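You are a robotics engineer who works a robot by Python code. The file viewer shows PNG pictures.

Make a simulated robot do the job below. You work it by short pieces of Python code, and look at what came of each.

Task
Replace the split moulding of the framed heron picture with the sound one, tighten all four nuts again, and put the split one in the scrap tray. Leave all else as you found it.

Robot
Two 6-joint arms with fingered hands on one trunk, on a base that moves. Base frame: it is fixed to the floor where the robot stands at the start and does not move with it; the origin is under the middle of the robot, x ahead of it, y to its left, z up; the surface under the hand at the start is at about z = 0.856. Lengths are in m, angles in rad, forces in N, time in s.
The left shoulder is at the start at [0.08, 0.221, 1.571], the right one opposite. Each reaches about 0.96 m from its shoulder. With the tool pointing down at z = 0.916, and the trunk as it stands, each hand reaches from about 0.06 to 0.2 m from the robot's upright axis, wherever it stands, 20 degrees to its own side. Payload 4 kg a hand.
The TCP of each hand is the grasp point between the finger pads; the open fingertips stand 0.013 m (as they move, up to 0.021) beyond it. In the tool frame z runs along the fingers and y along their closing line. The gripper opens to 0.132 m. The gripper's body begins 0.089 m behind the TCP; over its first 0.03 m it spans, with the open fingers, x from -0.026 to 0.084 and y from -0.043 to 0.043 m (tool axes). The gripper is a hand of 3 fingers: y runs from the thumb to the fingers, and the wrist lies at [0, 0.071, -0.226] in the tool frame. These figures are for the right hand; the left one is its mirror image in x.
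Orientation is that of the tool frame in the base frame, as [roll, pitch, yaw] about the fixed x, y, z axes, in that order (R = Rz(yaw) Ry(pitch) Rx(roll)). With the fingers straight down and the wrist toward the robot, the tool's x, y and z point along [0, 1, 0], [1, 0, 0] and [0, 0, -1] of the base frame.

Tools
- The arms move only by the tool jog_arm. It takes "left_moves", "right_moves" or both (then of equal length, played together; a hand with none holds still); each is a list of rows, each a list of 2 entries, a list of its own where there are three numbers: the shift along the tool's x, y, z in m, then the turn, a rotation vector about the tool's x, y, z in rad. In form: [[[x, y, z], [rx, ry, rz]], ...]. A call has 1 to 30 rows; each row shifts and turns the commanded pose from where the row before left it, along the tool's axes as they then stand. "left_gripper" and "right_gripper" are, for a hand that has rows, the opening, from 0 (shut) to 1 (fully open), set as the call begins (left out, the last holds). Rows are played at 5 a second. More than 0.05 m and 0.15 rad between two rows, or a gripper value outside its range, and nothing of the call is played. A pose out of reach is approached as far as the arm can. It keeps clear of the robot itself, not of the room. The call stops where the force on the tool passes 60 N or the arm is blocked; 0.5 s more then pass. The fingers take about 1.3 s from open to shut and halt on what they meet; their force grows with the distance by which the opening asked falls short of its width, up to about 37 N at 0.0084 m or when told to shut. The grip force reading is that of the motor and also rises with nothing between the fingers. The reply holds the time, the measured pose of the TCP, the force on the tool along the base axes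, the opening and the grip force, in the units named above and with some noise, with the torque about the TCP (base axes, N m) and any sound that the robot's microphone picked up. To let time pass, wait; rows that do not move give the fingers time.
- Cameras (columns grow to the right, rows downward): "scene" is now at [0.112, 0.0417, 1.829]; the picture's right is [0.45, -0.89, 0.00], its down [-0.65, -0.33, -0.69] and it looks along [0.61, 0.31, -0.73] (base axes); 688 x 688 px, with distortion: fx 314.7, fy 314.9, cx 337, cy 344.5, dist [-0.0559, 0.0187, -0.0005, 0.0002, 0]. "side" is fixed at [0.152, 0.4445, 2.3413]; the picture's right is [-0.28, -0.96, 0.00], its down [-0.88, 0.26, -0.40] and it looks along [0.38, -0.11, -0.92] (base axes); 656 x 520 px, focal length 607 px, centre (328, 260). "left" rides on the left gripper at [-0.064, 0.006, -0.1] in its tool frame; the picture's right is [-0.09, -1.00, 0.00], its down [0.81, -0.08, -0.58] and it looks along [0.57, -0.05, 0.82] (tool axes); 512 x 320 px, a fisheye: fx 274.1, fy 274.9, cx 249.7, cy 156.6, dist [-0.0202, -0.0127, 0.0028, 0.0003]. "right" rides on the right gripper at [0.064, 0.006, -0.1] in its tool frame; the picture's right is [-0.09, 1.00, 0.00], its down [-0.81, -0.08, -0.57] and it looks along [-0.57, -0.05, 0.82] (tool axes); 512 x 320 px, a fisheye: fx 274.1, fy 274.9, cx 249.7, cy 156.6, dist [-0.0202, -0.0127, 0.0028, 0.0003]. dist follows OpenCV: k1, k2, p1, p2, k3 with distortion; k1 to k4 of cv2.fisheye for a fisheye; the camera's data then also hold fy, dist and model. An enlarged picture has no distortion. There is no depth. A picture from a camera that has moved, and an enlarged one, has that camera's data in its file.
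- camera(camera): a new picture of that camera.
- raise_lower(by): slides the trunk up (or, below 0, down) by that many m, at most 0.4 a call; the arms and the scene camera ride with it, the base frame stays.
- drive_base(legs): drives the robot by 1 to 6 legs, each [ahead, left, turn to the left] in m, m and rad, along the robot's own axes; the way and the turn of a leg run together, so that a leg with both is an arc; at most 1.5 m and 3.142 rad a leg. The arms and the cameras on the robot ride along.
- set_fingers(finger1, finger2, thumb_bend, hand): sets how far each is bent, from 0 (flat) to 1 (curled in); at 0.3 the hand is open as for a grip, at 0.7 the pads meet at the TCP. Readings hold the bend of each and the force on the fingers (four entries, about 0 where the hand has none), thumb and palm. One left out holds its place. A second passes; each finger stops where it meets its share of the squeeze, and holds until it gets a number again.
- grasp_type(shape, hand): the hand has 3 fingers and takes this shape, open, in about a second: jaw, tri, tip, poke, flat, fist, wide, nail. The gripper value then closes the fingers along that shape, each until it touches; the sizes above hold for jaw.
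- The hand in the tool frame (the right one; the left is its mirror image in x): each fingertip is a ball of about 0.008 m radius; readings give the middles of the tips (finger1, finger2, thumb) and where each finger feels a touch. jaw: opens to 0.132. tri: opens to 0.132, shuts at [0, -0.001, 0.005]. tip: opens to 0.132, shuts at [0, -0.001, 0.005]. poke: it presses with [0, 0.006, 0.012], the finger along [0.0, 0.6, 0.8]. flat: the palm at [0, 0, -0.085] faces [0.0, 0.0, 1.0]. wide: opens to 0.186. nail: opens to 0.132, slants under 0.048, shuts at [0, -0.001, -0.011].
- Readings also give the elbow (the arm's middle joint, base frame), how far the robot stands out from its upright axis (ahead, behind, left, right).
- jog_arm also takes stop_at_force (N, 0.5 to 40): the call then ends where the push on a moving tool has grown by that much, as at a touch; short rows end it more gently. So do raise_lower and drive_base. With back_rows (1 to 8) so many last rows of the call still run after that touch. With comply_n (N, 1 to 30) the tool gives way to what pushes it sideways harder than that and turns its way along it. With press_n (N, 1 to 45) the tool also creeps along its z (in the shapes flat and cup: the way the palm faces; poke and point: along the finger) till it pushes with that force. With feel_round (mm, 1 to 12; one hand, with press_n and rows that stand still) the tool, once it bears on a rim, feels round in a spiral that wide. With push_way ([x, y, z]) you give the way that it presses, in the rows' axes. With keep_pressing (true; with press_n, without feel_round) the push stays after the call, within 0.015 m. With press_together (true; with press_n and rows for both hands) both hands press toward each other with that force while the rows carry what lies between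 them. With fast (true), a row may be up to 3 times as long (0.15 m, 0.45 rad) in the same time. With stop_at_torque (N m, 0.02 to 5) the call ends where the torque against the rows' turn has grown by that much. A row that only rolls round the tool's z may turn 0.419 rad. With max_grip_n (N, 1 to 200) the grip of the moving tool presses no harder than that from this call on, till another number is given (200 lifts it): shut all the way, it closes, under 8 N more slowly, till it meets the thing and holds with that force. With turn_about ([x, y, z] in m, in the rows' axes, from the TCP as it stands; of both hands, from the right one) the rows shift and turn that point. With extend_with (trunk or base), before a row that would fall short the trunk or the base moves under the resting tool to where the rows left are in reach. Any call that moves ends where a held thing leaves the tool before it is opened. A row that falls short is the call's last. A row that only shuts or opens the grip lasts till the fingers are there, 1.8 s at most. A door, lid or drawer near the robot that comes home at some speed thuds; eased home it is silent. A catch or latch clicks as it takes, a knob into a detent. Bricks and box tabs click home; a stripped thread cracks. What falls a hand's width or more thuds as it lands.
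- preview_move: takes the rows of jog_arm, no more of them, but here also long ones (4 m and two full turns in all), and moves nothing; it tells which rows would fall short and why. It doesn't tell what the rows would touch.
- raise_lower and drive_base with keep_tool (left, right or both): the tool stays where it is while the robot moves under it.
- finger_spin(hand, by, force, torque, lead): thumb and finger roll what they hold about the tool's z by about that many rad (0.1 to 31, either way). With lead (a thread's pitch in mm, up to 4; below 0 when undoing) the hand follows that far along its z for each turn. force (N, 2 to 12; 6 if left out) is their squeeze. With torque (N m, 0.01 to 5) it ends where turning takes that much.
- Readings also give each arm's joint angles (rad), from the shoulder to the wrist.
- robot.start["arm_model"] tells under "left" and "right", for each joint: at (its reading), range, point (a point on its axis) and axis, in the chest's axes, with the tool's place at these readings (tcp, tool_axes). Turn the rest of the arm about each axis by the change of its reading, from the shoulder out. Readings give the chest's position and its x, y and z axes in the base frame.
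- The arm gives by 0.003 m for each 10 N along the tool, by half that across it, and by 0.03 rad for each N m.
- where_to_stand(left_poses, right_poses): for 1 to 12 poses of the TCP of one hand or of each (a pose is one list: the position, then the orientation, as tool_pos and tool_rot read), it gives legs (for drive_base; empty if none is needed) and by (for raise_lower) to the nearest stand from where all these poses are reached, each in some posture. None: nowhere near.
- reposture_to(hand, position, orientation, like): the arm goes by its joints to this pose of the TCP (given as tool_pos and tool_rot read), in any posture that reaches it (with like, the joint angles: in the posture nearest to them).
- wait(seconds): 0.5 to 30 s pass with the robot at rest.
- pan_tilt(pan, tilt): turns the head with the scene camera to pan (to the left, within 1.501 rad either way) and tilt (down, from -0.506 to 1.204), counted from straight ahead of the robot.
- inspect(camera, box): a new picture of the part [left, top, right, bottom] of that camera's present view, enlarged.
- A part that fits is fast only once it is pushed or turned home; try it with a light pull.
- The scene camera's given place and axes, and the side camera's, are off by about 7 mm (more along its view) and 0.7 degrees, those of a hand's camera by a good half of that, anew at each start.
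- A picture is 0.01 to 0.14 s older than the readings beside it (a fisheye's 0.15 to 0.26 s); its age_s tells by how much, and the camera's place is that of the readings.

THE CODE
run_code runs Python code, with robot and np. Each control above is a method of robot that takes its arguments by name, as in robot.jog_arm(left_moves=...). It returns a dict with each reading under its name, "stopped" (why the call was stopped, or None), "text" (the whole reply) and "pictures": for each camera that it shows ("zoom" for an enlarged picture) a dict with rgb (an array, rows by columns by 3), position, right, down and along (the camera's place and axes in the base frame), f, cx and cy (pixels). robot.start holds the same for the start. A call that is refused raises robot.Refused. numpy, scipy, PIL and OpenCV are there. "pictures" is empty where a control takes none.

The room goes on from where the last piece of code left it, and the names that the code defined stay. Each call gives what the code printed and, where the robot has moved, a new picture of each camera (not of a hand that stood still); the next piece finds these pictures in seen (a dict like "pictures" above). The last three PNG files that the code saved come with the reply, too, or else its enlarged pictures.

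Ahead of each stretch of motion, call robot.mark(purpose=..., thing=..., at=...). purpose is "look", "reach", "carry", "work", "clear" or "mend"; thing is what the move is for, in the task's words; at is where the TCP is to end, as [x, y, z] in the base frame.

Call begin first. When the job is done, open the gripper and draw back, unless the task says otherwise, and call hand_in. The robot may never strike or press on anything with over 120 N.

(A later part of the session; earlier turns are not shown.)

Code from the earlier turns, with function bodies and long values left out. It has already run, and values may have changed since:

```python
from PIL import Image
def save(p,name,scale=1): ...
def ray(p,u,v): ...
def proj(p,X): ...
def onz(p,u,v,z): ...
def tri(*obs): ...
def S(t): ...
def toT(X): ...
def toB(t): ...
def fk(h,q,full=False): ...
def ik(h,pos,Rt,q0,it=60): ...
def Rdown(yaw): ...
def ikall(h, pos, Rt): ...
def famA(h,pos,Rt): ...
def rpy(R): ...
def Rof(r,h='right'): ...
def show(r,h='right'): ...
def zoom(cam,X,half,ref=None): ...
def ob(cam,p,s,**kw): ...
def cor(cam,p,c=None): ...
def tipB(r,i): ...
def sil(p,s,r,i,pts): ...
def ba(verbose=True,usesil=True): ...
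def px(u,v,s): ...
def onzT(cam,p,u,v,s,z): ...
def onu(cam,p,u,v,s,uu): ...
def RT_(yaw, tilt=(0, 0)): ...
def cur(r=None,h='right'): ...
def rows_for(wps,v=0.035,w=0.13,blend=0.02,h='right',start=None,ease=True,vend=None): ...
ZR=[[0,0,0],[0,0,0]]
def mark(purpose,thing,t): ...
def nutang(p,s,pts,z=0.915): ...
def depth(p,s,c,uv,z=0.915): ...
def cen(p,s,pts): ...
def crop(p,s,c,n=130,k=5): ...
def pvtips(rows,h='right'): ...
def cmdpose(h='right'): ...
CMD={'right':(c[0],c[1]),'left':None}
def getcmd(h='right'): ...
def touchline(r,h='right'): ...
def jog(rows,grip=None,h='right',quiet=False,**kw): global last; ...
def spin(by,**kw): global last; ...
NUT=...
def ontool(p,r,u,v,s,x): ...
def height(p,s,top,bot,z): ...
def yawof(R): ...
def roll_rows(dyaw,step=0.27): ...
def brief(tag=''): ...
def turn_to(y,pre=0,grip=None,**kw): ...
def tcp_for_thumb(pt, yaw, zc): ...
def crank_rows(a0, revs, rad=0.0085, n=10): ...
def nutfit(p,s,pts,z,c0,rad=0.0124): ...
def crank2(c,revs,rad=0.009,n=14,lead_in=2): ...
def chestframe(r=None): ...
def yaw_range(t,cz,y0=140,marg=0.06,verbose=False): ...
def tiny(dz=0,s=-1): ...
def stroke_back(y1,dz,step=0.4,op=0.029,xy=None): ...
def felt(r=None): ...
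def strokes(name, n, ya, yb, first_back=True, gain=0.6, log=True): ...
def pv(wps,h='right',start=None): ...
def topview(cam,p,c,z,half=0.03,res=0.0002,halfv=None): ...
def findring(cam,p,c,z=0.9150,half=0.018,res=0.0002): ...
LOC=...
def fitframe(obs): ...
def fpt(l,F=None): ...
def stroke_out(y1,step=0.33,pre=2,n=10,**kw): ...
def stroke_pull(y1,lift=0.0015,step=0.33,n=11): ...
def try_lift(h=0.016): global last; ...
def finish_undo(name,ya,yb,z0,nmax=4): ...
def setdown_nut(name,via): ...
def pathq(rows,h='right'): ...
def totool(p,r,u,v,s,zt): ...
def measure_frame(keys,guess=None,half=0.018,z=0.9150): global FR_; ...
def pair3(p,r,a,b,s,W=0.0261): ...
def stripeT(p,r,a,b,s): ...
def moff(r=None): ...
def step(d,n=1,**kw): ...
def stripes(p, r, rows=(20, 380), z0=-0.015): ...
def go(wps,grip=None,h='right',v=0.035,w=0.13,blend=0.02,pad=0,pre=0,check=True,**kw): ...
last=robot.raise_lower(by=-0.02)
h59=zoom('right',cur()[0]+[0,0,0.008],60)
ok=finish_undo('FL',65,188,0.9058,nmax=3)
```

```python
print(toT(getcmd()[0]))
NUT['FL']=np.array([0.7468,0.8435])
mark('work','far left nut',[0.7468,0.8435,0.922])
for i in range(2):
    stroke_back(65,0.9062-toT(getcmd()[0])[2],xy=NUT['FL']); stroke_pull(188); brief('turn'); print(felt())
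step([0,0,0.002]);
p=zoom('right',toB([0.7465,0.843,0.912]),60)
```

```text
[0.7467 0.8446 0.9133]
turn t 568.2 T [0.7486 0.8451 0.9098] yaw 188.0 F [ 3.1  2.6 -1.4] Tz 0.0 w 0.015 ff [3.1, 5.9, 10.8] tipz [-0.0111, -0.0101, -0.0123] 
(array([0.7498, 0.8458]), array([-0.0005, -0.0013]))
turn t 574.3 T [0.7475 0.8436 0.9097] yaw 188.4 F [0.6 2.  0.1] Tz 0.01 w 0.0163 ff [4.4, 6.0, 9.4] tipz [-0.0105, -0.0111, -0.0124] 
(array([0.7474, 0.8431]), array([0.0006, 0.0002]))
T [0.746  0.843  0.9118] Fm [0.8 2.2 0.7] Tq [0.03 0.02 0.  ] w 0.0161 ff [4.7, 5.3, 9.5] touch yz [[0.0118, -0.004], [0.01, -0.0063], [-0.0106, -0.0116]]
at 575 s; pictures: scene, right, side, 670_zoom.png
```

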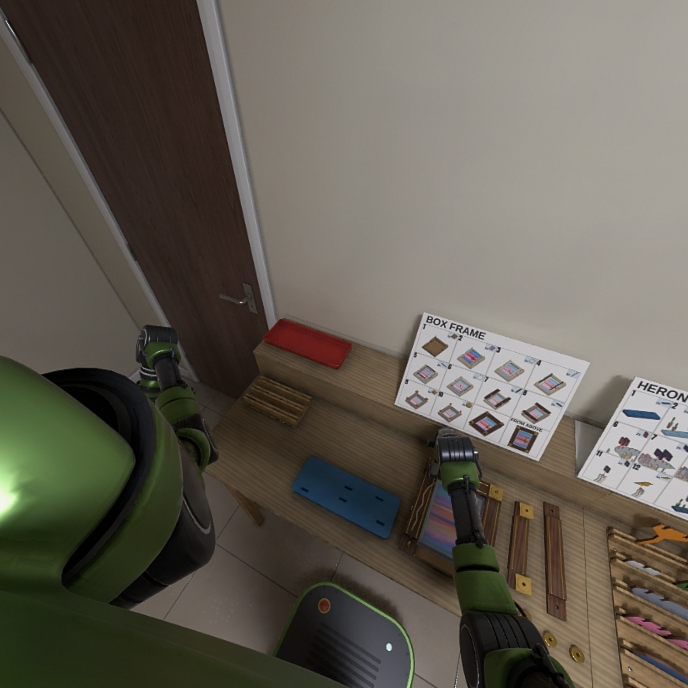

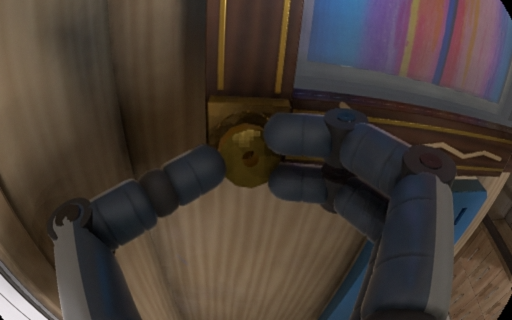

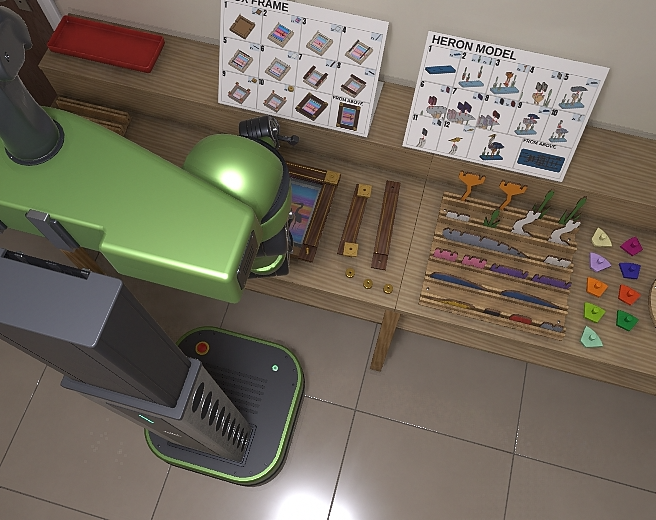

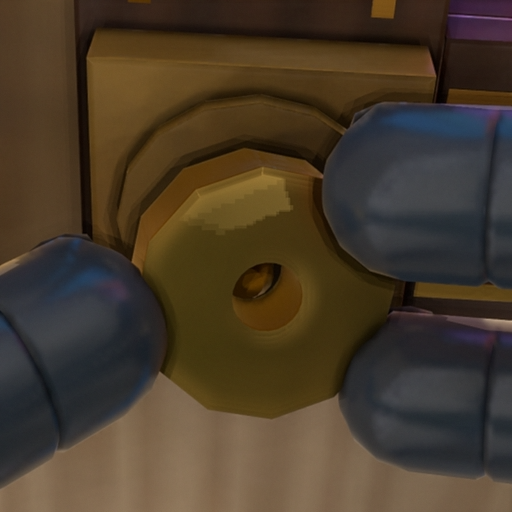

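```python
mark('carry','far left nut',[0.485,0.61,0.85])
step([0,0,0.004],2); 
if last.get('right_mean force',last['right_ft_force'])[2]>-2.5: step([0,0,0.012],3)
p=zoom('right',toB([0.7465,0.843,0.922]),70)
```

```text
T [0.7458 0.843  0.9141] Fm [ 0.1 -0.3 -0.2] Tq [-0.01 -0.03 -0.01] w 0.0165 ff [4.3, 3.5, 6.2] touch yz [[0.0112, -0.0044], [0.0102, -0.0065], [-0.0099, -0.0104]] 
T [0.7466 0.844  0.9261] Fm [ 0.1  0.1 -0.4] Tq [-0.01  0.    0.01] w 0.0165 ff [4.3, 3.4, 6.1] touch yz [[0.0112, -0.0042], [0.0106, -0.0073], [-0.0104, -0.0107]]
at 578 s; pictures: scene, right, side, 675_zoom.png
```

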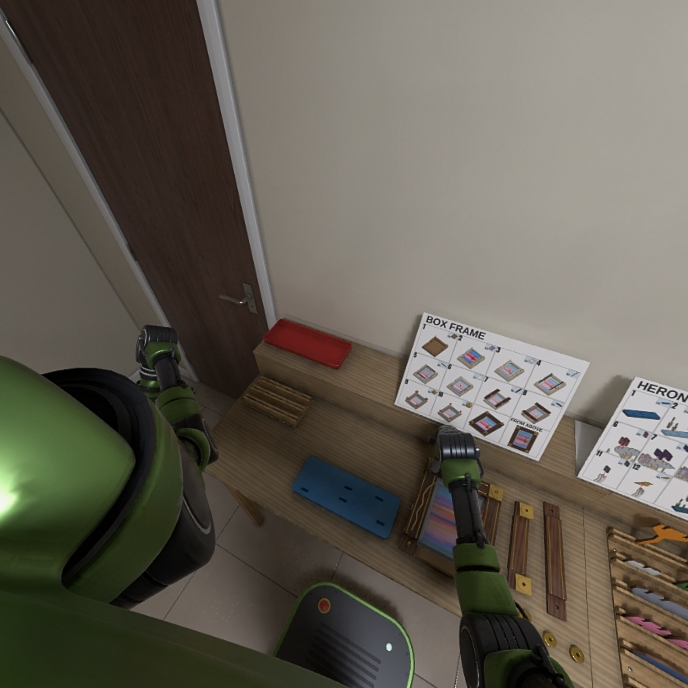

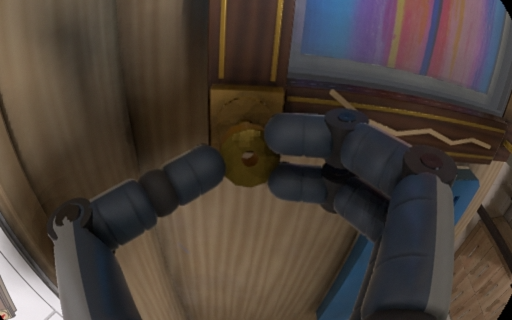

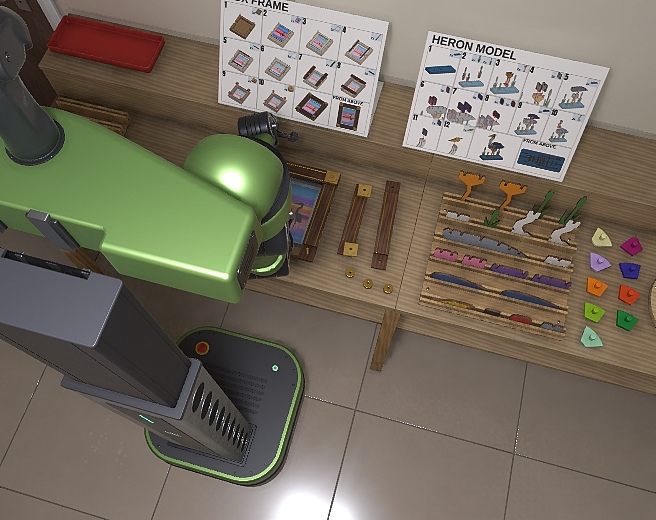

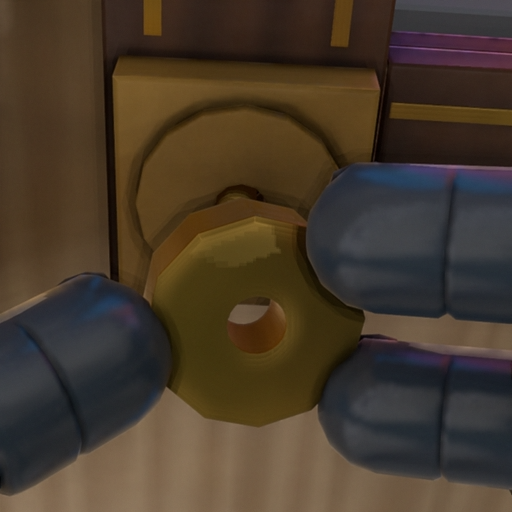

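```python
setdown_nut('FL',[([0.735,0.835,0.955],182),([0.52,0.65,0.95],130)])
show(last,'right')
p=zoom('right',toB([0.485,0.61,0.858]),70)
```

```text
t 580.9 stop None | T [0.4847 0.6097 0.8625] yaw 125.06 zax [ 0.0003 -0.0005 -1.    ] | F [ 0.1 -0.3 -0.2] Tq [0.02 0.02 0.  ] | w 0.0162 gf 7.8 ff [4.1, 3.5, 0.0, 0.0, 6.7, 0.1] | q [0.019, -0.468, 0.0, 1.798, -0.668, -0.983, -1.925] chest z 1.5571
   tips [[0.0126, 0.016, -0.0105], [-0.0121, 0.0163, -0.0111], [0.0, -0.0174, -0.0121]] touch [[0.0083, 0.0107, -0.0045], [-0.0063, 0.0096, -0.0066], [0.0016, -0.0104, -0.0118]]
t 582.9 stop stopped in row 7 (right hand): the force on the tool changed by as much as was asked; the commanded pose now lies on the row's line, as far along as the tool got | T [0.4847 0.6086 0.8531] yaw 125.06 zax [ 0.0015 -0.0021 -1.    ] | F [-0.5 -0.2  0.4] Tq [-0.01  0.01 -0.01] | w 0.0168 gf 8.9 ff [3.8, 3.5, 0.1, 0.1, 7.0, 0.1] | q [0.014, -0.463, 0.0, 1.77, -0.681, -0.969, -1.904] chest z 1.5571
   tips [[0.0126, 0.016, -0.0105], [-0.0122, 0.0149, -0.0105], [0.0, -0.0174, -0.0121]] touch [[0.0072, 0.0104, -0.0055], [-0.0083, 0.0094, -0.0071], [0.0019, -0.0118, -0.0104]]
   >> ["stopped in row 7 (right hand): the force on the tool changed by as much as was asked; the commanded pose now lies on the row's line, as far along as the tool got"]
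{'NR': array([0.4795, 0.4455]), 'NL': array([0.4809, 0.4975]), 'FR': array([0.4979, 0.5503]), 'FL': array([0.4839, 0.6069])}
t 582.9 stop stopped in row 7 (right hand): the force on the tool changed by as much as was asked; the commanded pose now lies on the row's line, as far along as the tool got | T [0.4847 0.6086 0.8531] yaw 125.06 zax [ 0.0015 -0.0021 -1.    ] | F [-0.5 -0.2  0.4] Tq [-0.01  0.01 -0.01] | w 0.0168 gf 8.9 ff [3.8, 3.5, 0.1, 0.1, 7.0, 0.1] | q [0.014, -0.463, 0.0, 1.77, -0.681, -0.969, -1.904] chest z 1.5571
at 583 s; pictures: scene, right, side, 680_zoom.png
```

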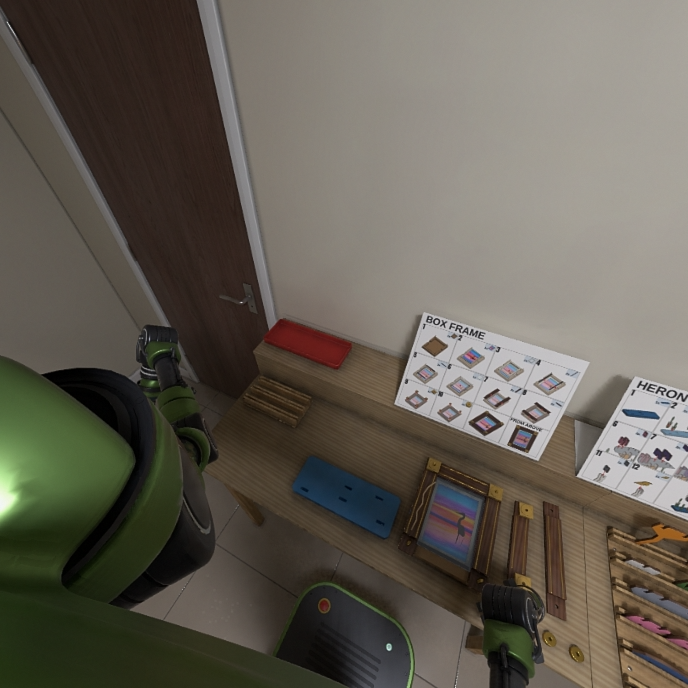

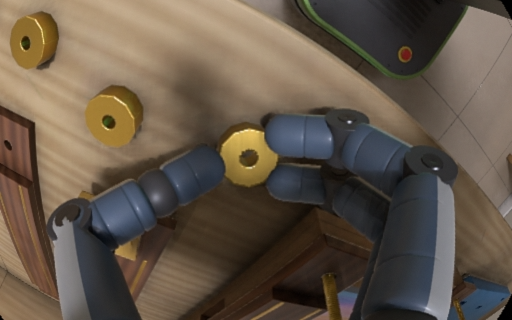

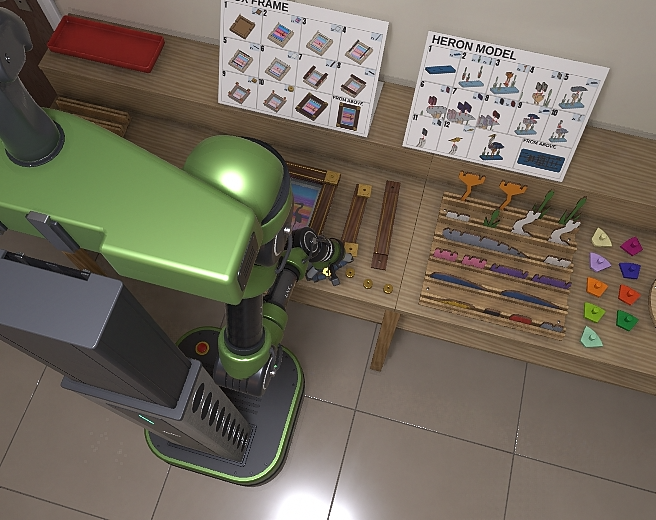

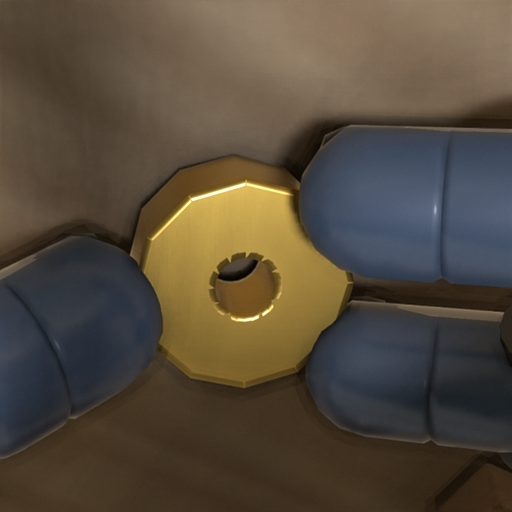

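```python
from PIL import ImageDraw
def gridview(cam,p,c,z,half,res,halfv=None,stepg=0.02,name=None,pts=()):
    hv=halfv or half
    im=Image.fromarray(topview(cam,p,c,z,half,res,hv)); d=ImageDraw.Draw(im)
    for u in np.arange(np.ceil((c[0]-half)/stepg)*stepg,c[0]+half,stepg):
        y=(c[0]+half-u)/res; d.line([(0,y),(8,y)],fill=(0,255,0)); d.text((10,y-5),'%.3f'%u,fill=(0,255,0))
    for v in np.arange(np.ceil((c[1]-hv)/stepg)*stepg,c[1]+hv,stepg):
        x=(c[1]+hv-v)/res; d.line([(x,0),(x,8)],fill=(0,255,0)); d.text((x-14,10),'%.3f'%v,fill=(0,255,0))
    for a in pts:
        x=(c[1]+hv-a[1])/res; y=(c[0]+half-a[0])/res; d.line([(x-5,y),(x+5,y)],fill=(0,255,255)); d.line([(x,y-5),(x,y+5)],fill=(0,255,255))
    if name: im.save(name)
    return im
z1=zoom('scene',toB([0.63,0.76,0.89]),80)
save(z1,'a.png',1.3)
gridview('scene',z1,[0.63,0.76],0.8955,0.16,0.0004,0.14,name='b.png',pts=[fpt(LOC[k]) for k in LOC])
z2=zoom('scene',toB([0.68,1.03,0.87]),100)
gridview('scene',z2,[0.68,1.03],0.8503,0.18,0.0005,0.22,name='c.png',stepg=0.04)
```

```text
at 583 s; pictures: a.png, b.png, c.png
```

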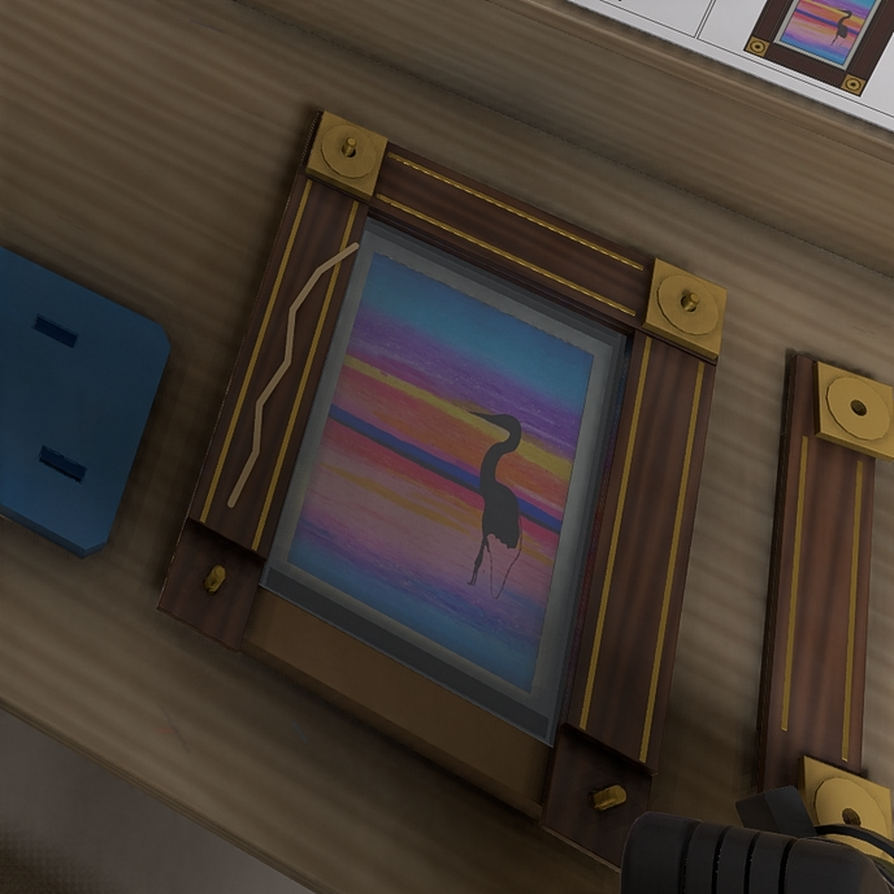

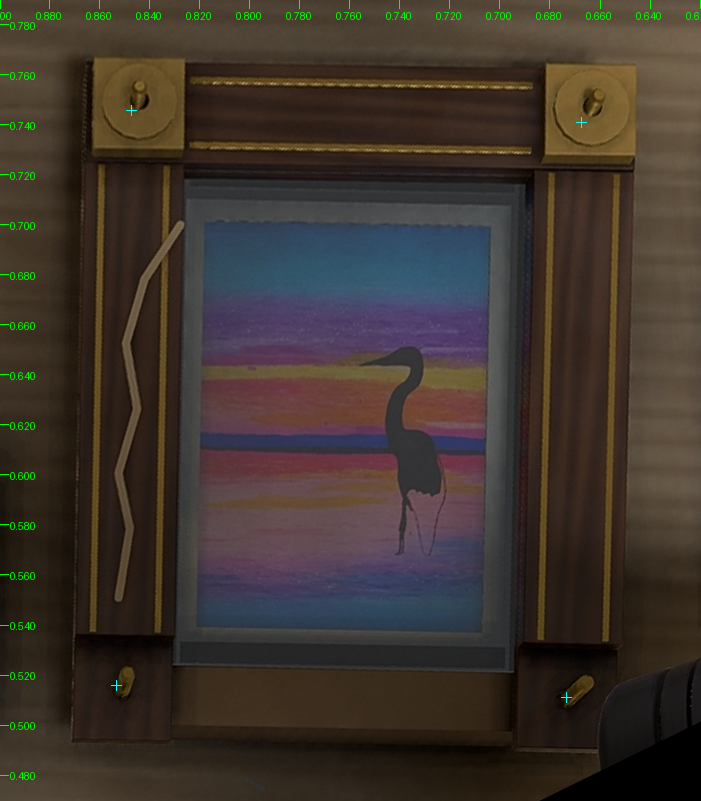

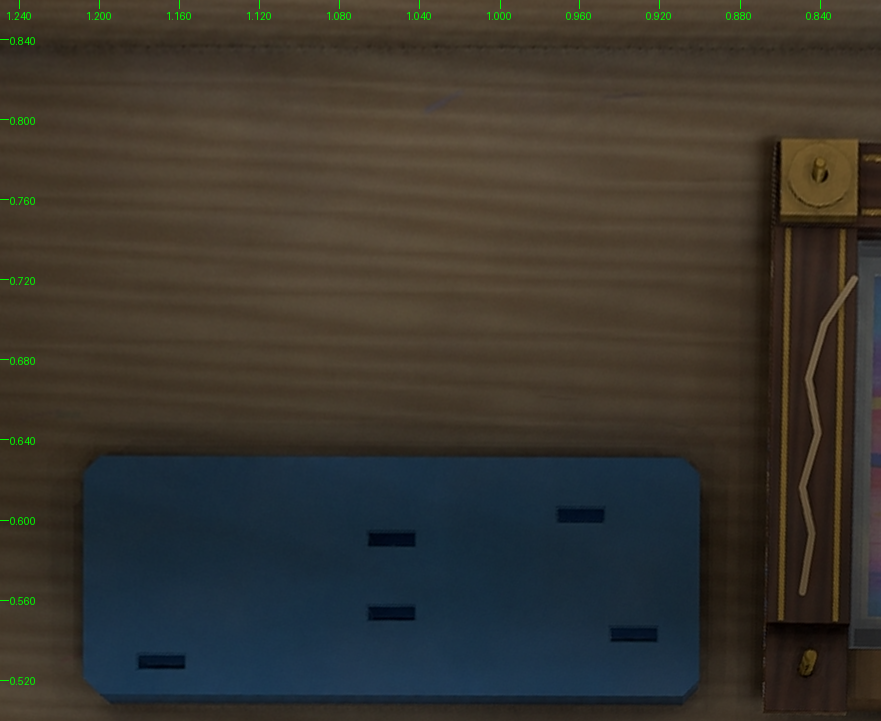

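```python
FR_=np.array([0.6287,0.7582,np.radians(-1.2)])
c=fpt([0.115,0]); print(c)
mark('clear','far left nut',[0.487,0.612,0.90])
t=toT(getcmd()[0])
go([([t[0],t[1],0.885],None)],grip=0.034,pre=3,v=0.02)
mark('reach','far short moulding',[*c,0.877])
go([([0.50,0.625,0.945],127),([0.70,0.745,0.95],170),([c[0],c[1],0.925],178.8,0.025)],grip=0.046,blend=0.04,v=0.042,w=0.145,pad=2)
p=robot.camera(camera='right')['pictures']['right']
z=zoom('right',toB([*c,0.8955]),110,ref=p)
gridview('right',z,c,0.8955,0.05,0.0002,0.06,name='b.png',pts=[c],stepg=0.01)
print(toT(cur()[0]),toT(getcmd()[0]))
```

```text
[0.7437 0.7558]
t 584.5 stop None | T [0.4838 0.6091 0.8859] yaw 125.06 zax [ 0.0015 -0.0021 -1.    ] | F [ 0.1 -0.2  0.6] Tq [-0.    0.02 -0.02] | w 0.0345 gf 0.0 ff [0.0, 0.1, 0.0, 0.0, 0.0, 0.0] | q [0.017, -0.492, 0.0, 1.881, -0.648, -1.03, -1.967] chest z 1.5571
t 587.0 stop None | T [0.7442 0.7571 0.9237] yaw 178.74 zax [-0.0017 -0.006  -1.    ] | F [ 0.4 -0.6 -0.2] Tq [0.01 0.02 0.01] | w 0.0459 gf 0.0 ff [0.0, 0.0, 0.0, 0.0, 0.0, 0.1] | q [-0.209, 0.119, 0.0, 1.45, -0.188, -0.892, -2.85] chest z 1.5584
[0.7442 0.7571 0.9237] [0.7437 0.7558 0.925 ]
at 587 s; pictures: scene, right, side, b.png
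```

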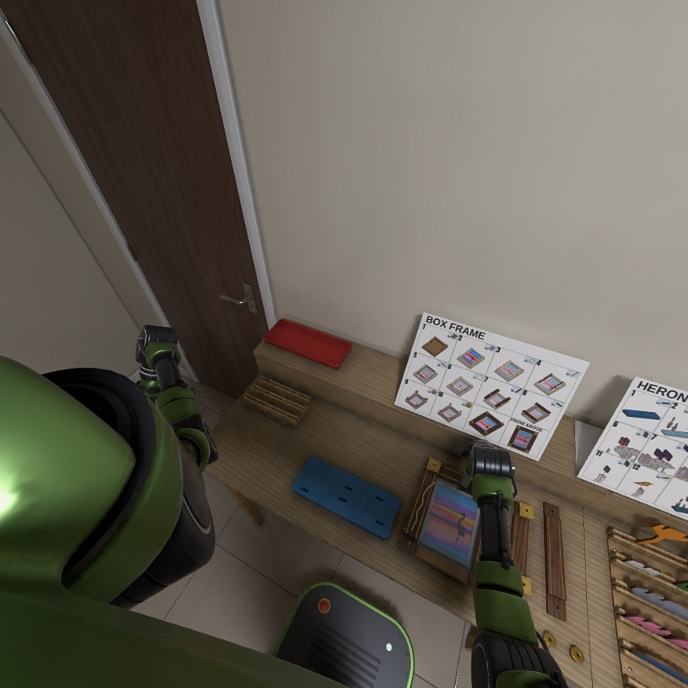

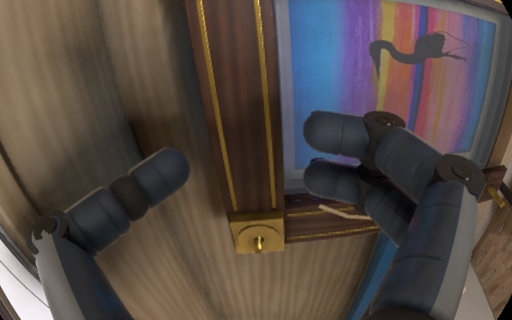

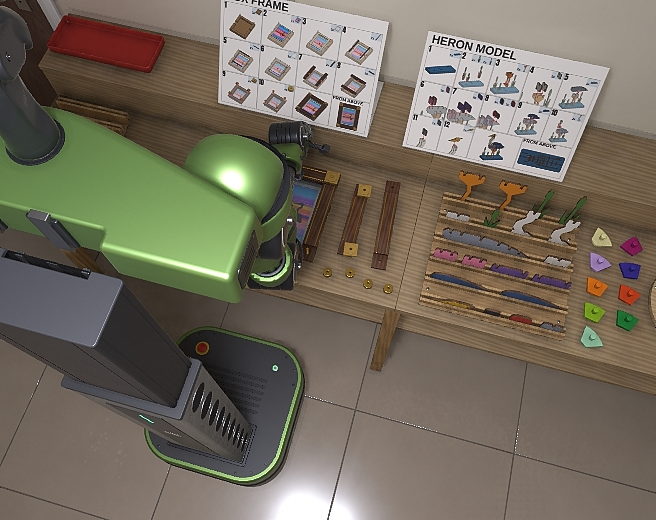

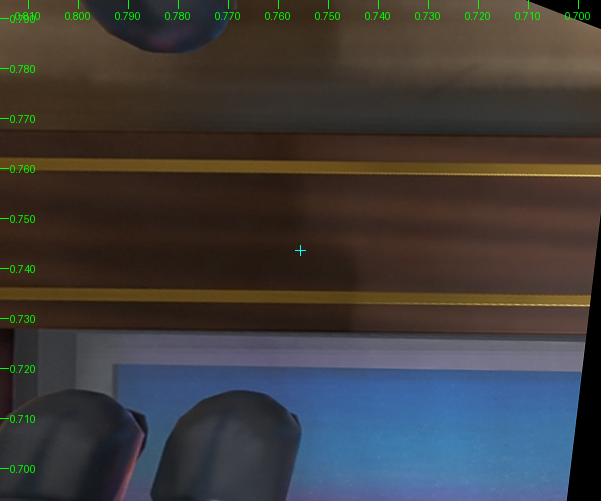

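```python
s=stripes(z,last,rows=(30,250),z0=0.028); print(s)
print([toT(cur()[0]+Rof(last)@x) for x in s])
print(last['right_fingertips'])
save(z,'a.png',1.5)
```

```text
[[ 0.0554 -0.0037  0.0283]
 [ 0.0077 -0.0033  0.0282]]
[array([0.7466, 0.7015, 0.8957]), array([0.7473, 0.7492, 0.8955])]
[[0.0118, 0.0315, -0.0107], [-0.0115, 0.0306, -0.0111], [-0.0005, -0.0315, -0.0117]]
at 587 s; pictures: a.png
```

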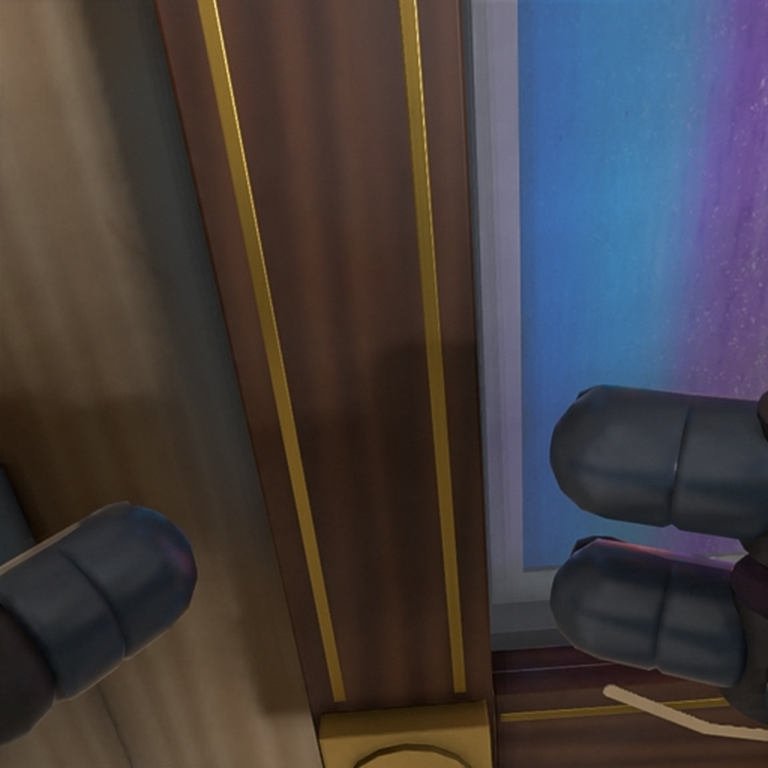

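```python
c=np.array([0.7467,0.7558])
go([([*c,0.903],179.2)],v=0.012)
go([([*c,0.872],179.2)],v=0.004,stop_at_force=2.5,check=False)
z=zoom('right',toB([*c,0.8955]),110)
```

```text
t 588.0 stop None | T [0.7468 0.7561 0.9044] yaw 179.20 zax [-0.0027 -0.006  -1.    ] | F [0.9 0.2 0. ] Tq [ 0.01 -0.03 -0.01] | w 0.0459 gf 0.0 ff [0.0, 0.1, 0.0, 0.0, 0.0, 0.0] | q [-0.209, 0.136, 0.0, 1.368, -0.194, -0.827, -2.845] chest z 1.5584
t 590.4 stop stopped in row 9 (right hand): the force on the tool changed by as much as was asked; the commanded pose now lies on the row's line, as far along as the tool got | T [0.7468 0.7563 0.8751] yaw 179.20 zax [-0.0027 -0.006  -1.    ] | F [-0.2  0.7  1.4] Tq [0.   0.   0.04] | w 0.0462 gf 0.0 ff [0.4, 0.9, 0.0, 0.1, 0.1, 0.0] | q [-0.209, 0.155, 0.0, 1.262, -0.209, -0.742, -2.822] chest z 1.5584
   tips [[0.0118, 0.0315, -0.0107], [-0.0115, 0.0306, -0.0111], [-0.0005, -0.0315, -0.0117]] touch [[0.0078, 0.0271, -0.0019], [-0.0141, 0.0268, -0.002], None]
   >> ["stopped in row 9 (right hand): the force on the tool changed by as much as was asked; the commanded pose now lies on the row's line, as far along as the tool got"]
at 590 s; pictures: scene, right, side, 698_zoom.png
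```

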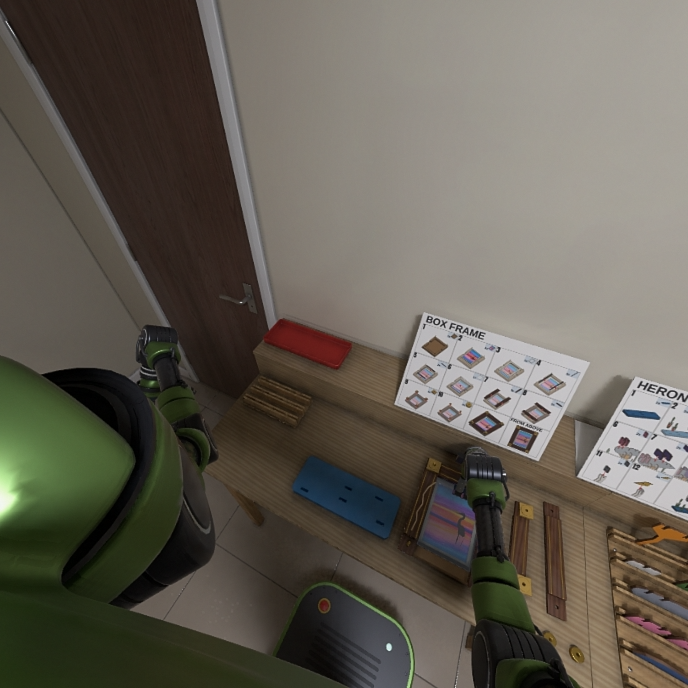

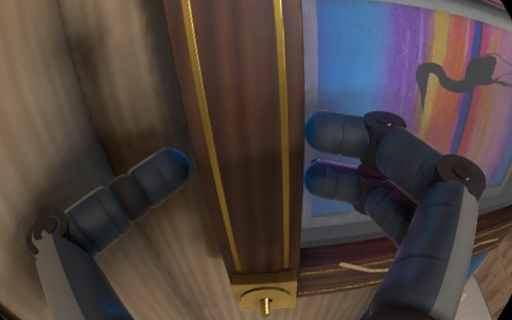

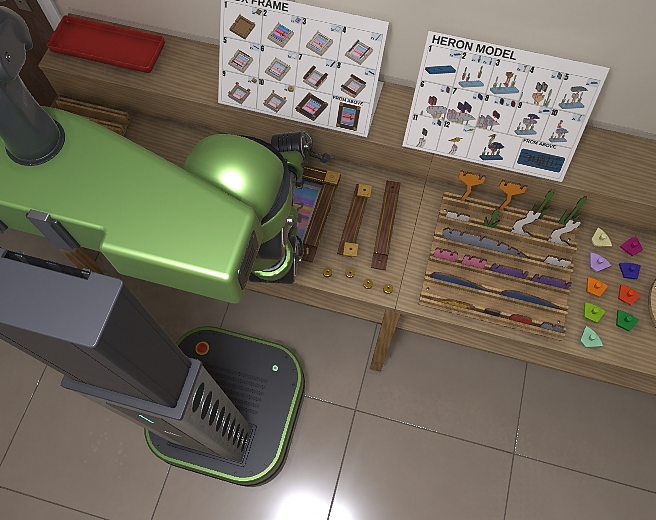

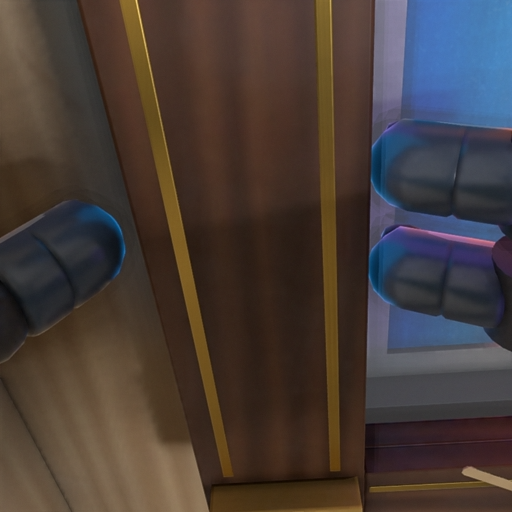

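```python
mark('carry','far short moulding',[0.72,1.0,0.847])
R=getcmd()[1]; print(toT(getcmd()[0]))
dz=0.8757-toT(getcmd()[0])[2]
jog([[[0,0,-dz],[0,0,0]]]+[ZR]*4,0.0,max_grip_n=9)
step([0,0,0.003],2)
z=zoom('right',toB([*c,0.8955]),140)
```

```text
[0.7469 0.7557 0.8755]
t 592.2 stop None | T [0.7468 0.7563 0.877 ] yaw 179.20 zax [-0.0027 -0.006  -1.    ] | F [-0.4  1.3  0. ] Tq [-0.01 -0.04  0.  ] | w 0.0344 gf 9.4 ff [3.4, 3.9, 0.0, 0.0, 6.4, 0.0] | q [-0.208, 0.152, 0.0, 1.265, -0.208, -0.742, -2.824] chest z 1.5584
   tips [[0.0116, 0.0264, -0.0109], [-0.012, 0.0267, -0.011], [-0.0001, -0.0254, -0.013]] touch [[0.0117, 0.021, -0.0111], [-0.011, 0.0207, -0.0111], [0.0001, -0.0185, -0.012]]
T [0.7462 0.7553 0.8791] Fm [-1.2  0.4 -1.2] Tq [-0.03 -0.02  0.  ] w 0.0345 ff [3.6, 3.9, 6.1] touch yz [[0.0211, -0.0111], [0.0202, -0.0114], [-0.0192, -0.012]]
at 593 s; pictures: scene, right, side, 707_zoom.png
```

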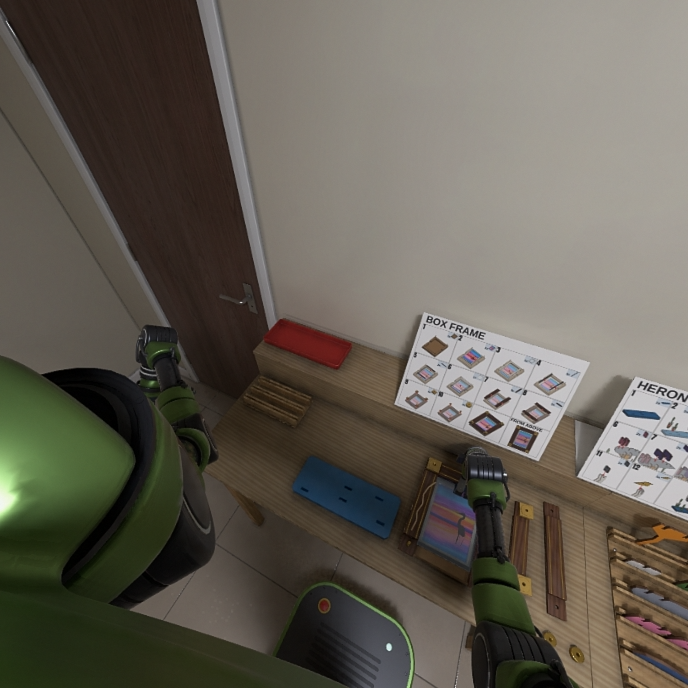

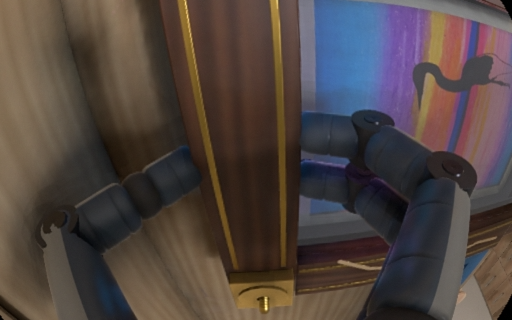

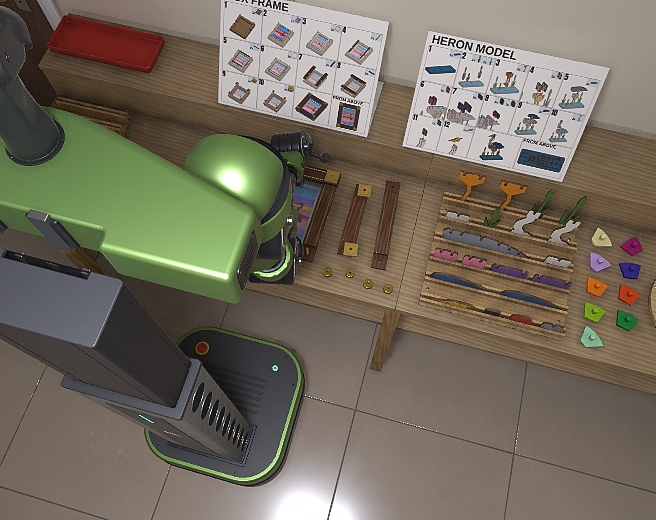

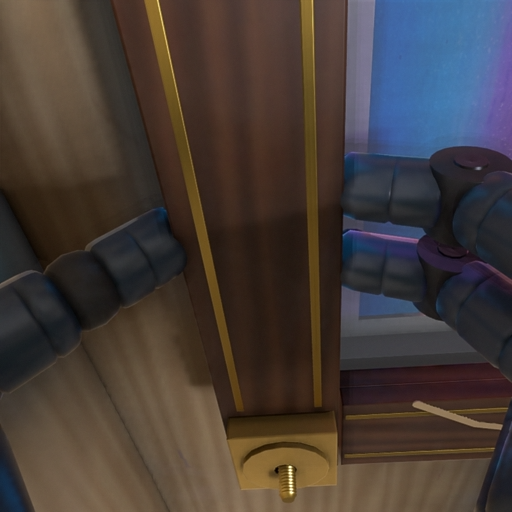

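```python
def Fm(h='right'): return toT(last.get(h+'_mean force',last[h+'_ft_force']))
def lift_off(ztop,dz=0.006,n=3,fz=-2.6):
    w0=last['right_width']
    while toT(getcmd()[0])[2]<ztop:
        F=Fm(); d=np.clip(F[:2]/4000*(np.abs(F[:2])>0.6),-0.001,0.001)
        step([d[0],d[1],dz],n)
        if Fm()[2]<fz or abs(last['right_width']-w0)>0.0015: print('check'); return False
    return True
ok=lift_off(0.905)
z=zoom('right',toB([*c,0.925]),140)
```

```text
T [0.7463 0.7542 0.8849] Fm [-2.3  1.2 -1.6] Tq [ 0.01 -0.01 -0.05] w 0.0316 ff [3.8, 3.8, 5.6] touch yz [[0.0196, -0.0048], [0.0201, -0.0035], [-0.0186, -0.0136]] 
check
at 594 s; pictures: scene, right, side, 711_zoom.png
```

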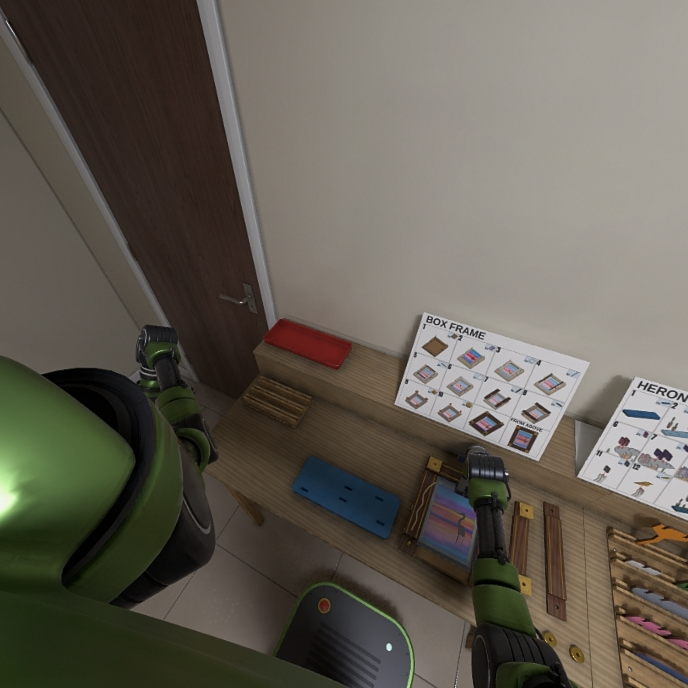

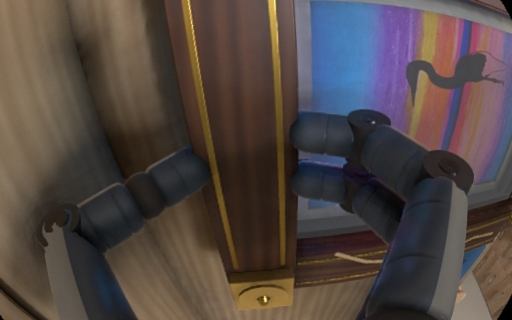

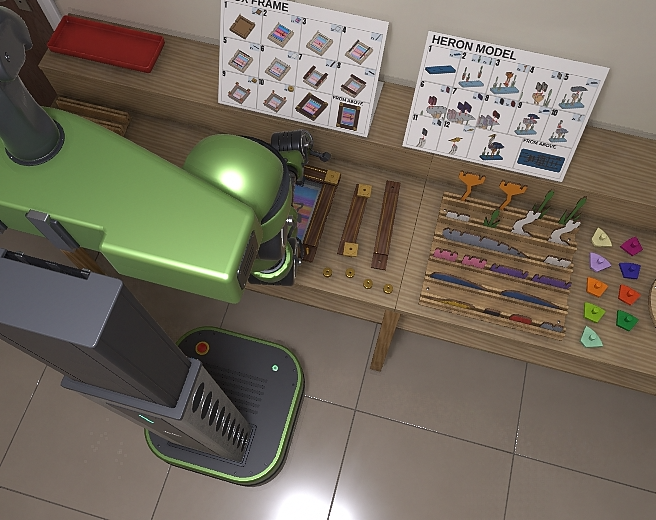

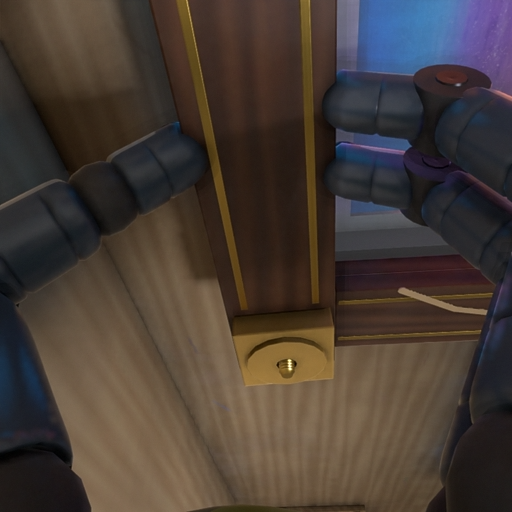

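```python
p=robot.camera(camera='right')['pictures']['right']
z=zoom('right',cur()[0]+Rof(last)@np.array([0.0,0,-0.015]),110,ref=p)
s=stripes(z,last,rows=(20,200,380),z0=-0.015); print(s)
print([toT(cur()[0]+Rof(last)@x) for x in s])
save(z,'a.png',1.3)
z2=zoom('side',toB([0.745,0.68,0.9]),40); save(z2,'b.png')
z3=zoom('scene',toB([0.745,0.845,0.9]),40); save(z3,'c.png')
print(last['right_fingertips'],last['right_touch'])
```

```text
[[ 0.0415  0.001  -0.0138]
 [ 0.0113  0.0008 -0.0144]
 [-0.0337  0.0006 -0.0155]]
[array([0.7447, 0.7128, 0.8989]), array([0.7454, 0.743 , 0.8994]), array([0.7462, 0.788 , 0.9002])]
[[0.0122, 0.0251, -0.0105], [-0.0124, 0.0244, -0.0106], [0.0003, -0.0233, -0.0132]] [[0.0127, 0.0196, -0.0048], [-0.009, 0.0201, -0.0035], [0.0002, -0.0186, -0.0136]]
at 594 s; pictures: a.png, b.png, c.png
```

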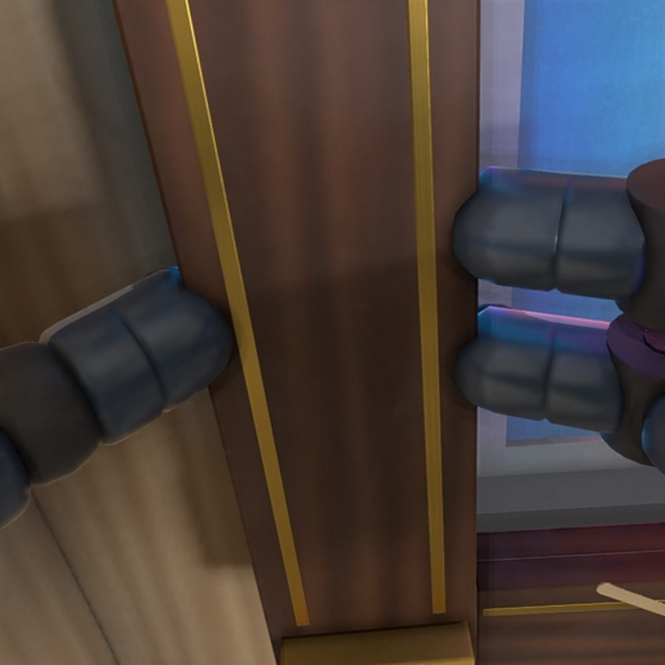

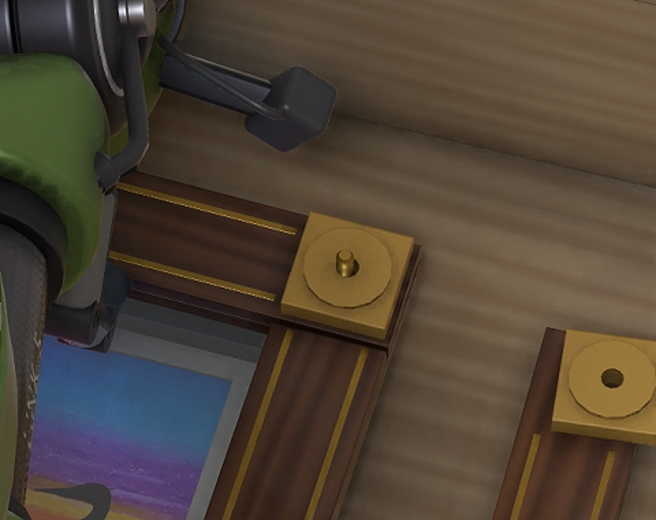

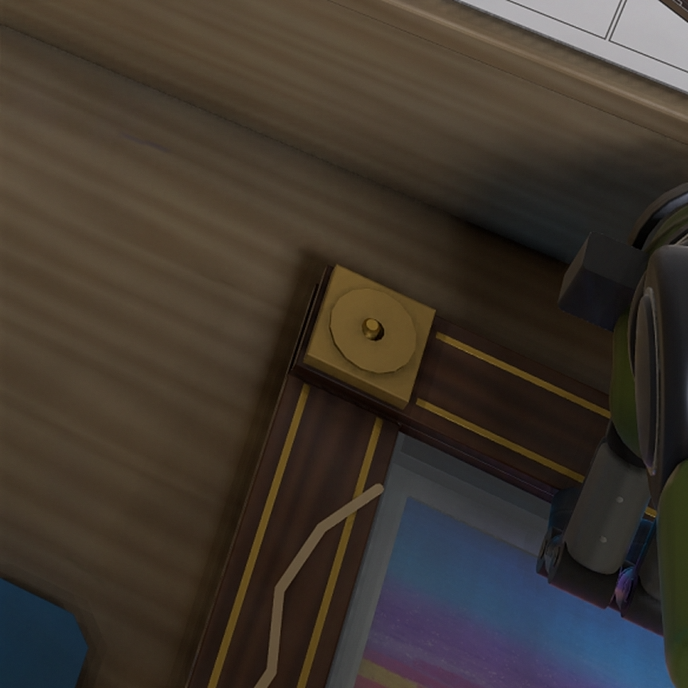

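```python
mark('mend','far short moulding',[0.745,0.756,0.876])
print(toT(getcmd()[0]))
step([-0.001,0.0003,-0.0045],2)
t=toT(getcmd()[0]); print(t)
jog([ZR]*2+[[(getcmd()[1].T@toB([0.7452-t[0],0.7558-t[1],0.8752-t[2]])/2).tolist(),[0,0,0]]]*2+[ZR],0.045)
jog([ZR]*5,0.0,max_grip_n=12)
print(Fm())
```

```text
[0.7466 0.7557 0.8847]
T [0.7461 0.7556 0.8812] Fm [-2.1  0.2 -0. ] Tq [-0.03 -0.02 -0.03] w 0.0316 ff [4.2, 4.1, 6.2] touch yz [[0.0205, -0.0044], [0.02, -0.0042], [-0.0192, -0.0134]] 
[0.7456 0.756  0.8802]
t 597.7 stop None | T [0.7458 0.7564 0.8762] yaw 179.20 zax [-0.0027 -0.006  -1.    ] | F [-0.7 -0.3  0.9] Tq [-0.02  0.05  0.01] | w 0.0447 gf 0.0 ff [1.0, 0.3, 0.1, 0.0, 0.0, 0.1] | q [-0.209, 0.152, 0.0, 1.267, -0.209, -0.744, -2.82] chest z 1.5585
   tips [[0.0115, 0.0296, -0.0108], [-0.012, 0.0303, -0.0116], [0.0001, -0.0318, -0.0114]] touch [[0.009, 0.0259, -0.0023], [-0.0165, 0.0265, -0.0025], None]
t 599.4 stop None | T [0.7455 0.7558 0.8756] yaw 179.20 zax [-0.0027 -0.006  -1.    ] | F [ 0.1  0.2 -0.1] Tq [-0.01  0.04 -0.02] | w 0.0364 gf 12.2 ff [5.3, 5.1, 0.0, 0.0, 10.5, 0.0] | q [-0.209, 0.15, 0.0, 1.265, -0.211, -0.74, -2.819] chest z 1.5584
   tips [[0.012, 0.0257, -0.0108], [-0.0117, 0.0253, -0.011], [-0.0005, -0.0264, -0.0132]] touch [[0.0122, 0.02, -0.0116], [-0.0114, 0.021, -0.011], [0.0003, -0.0201, -0.0136]]
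[-0.2203 -0.1574  0.16  ]
at 599 s; pictures: scene, right, side
```

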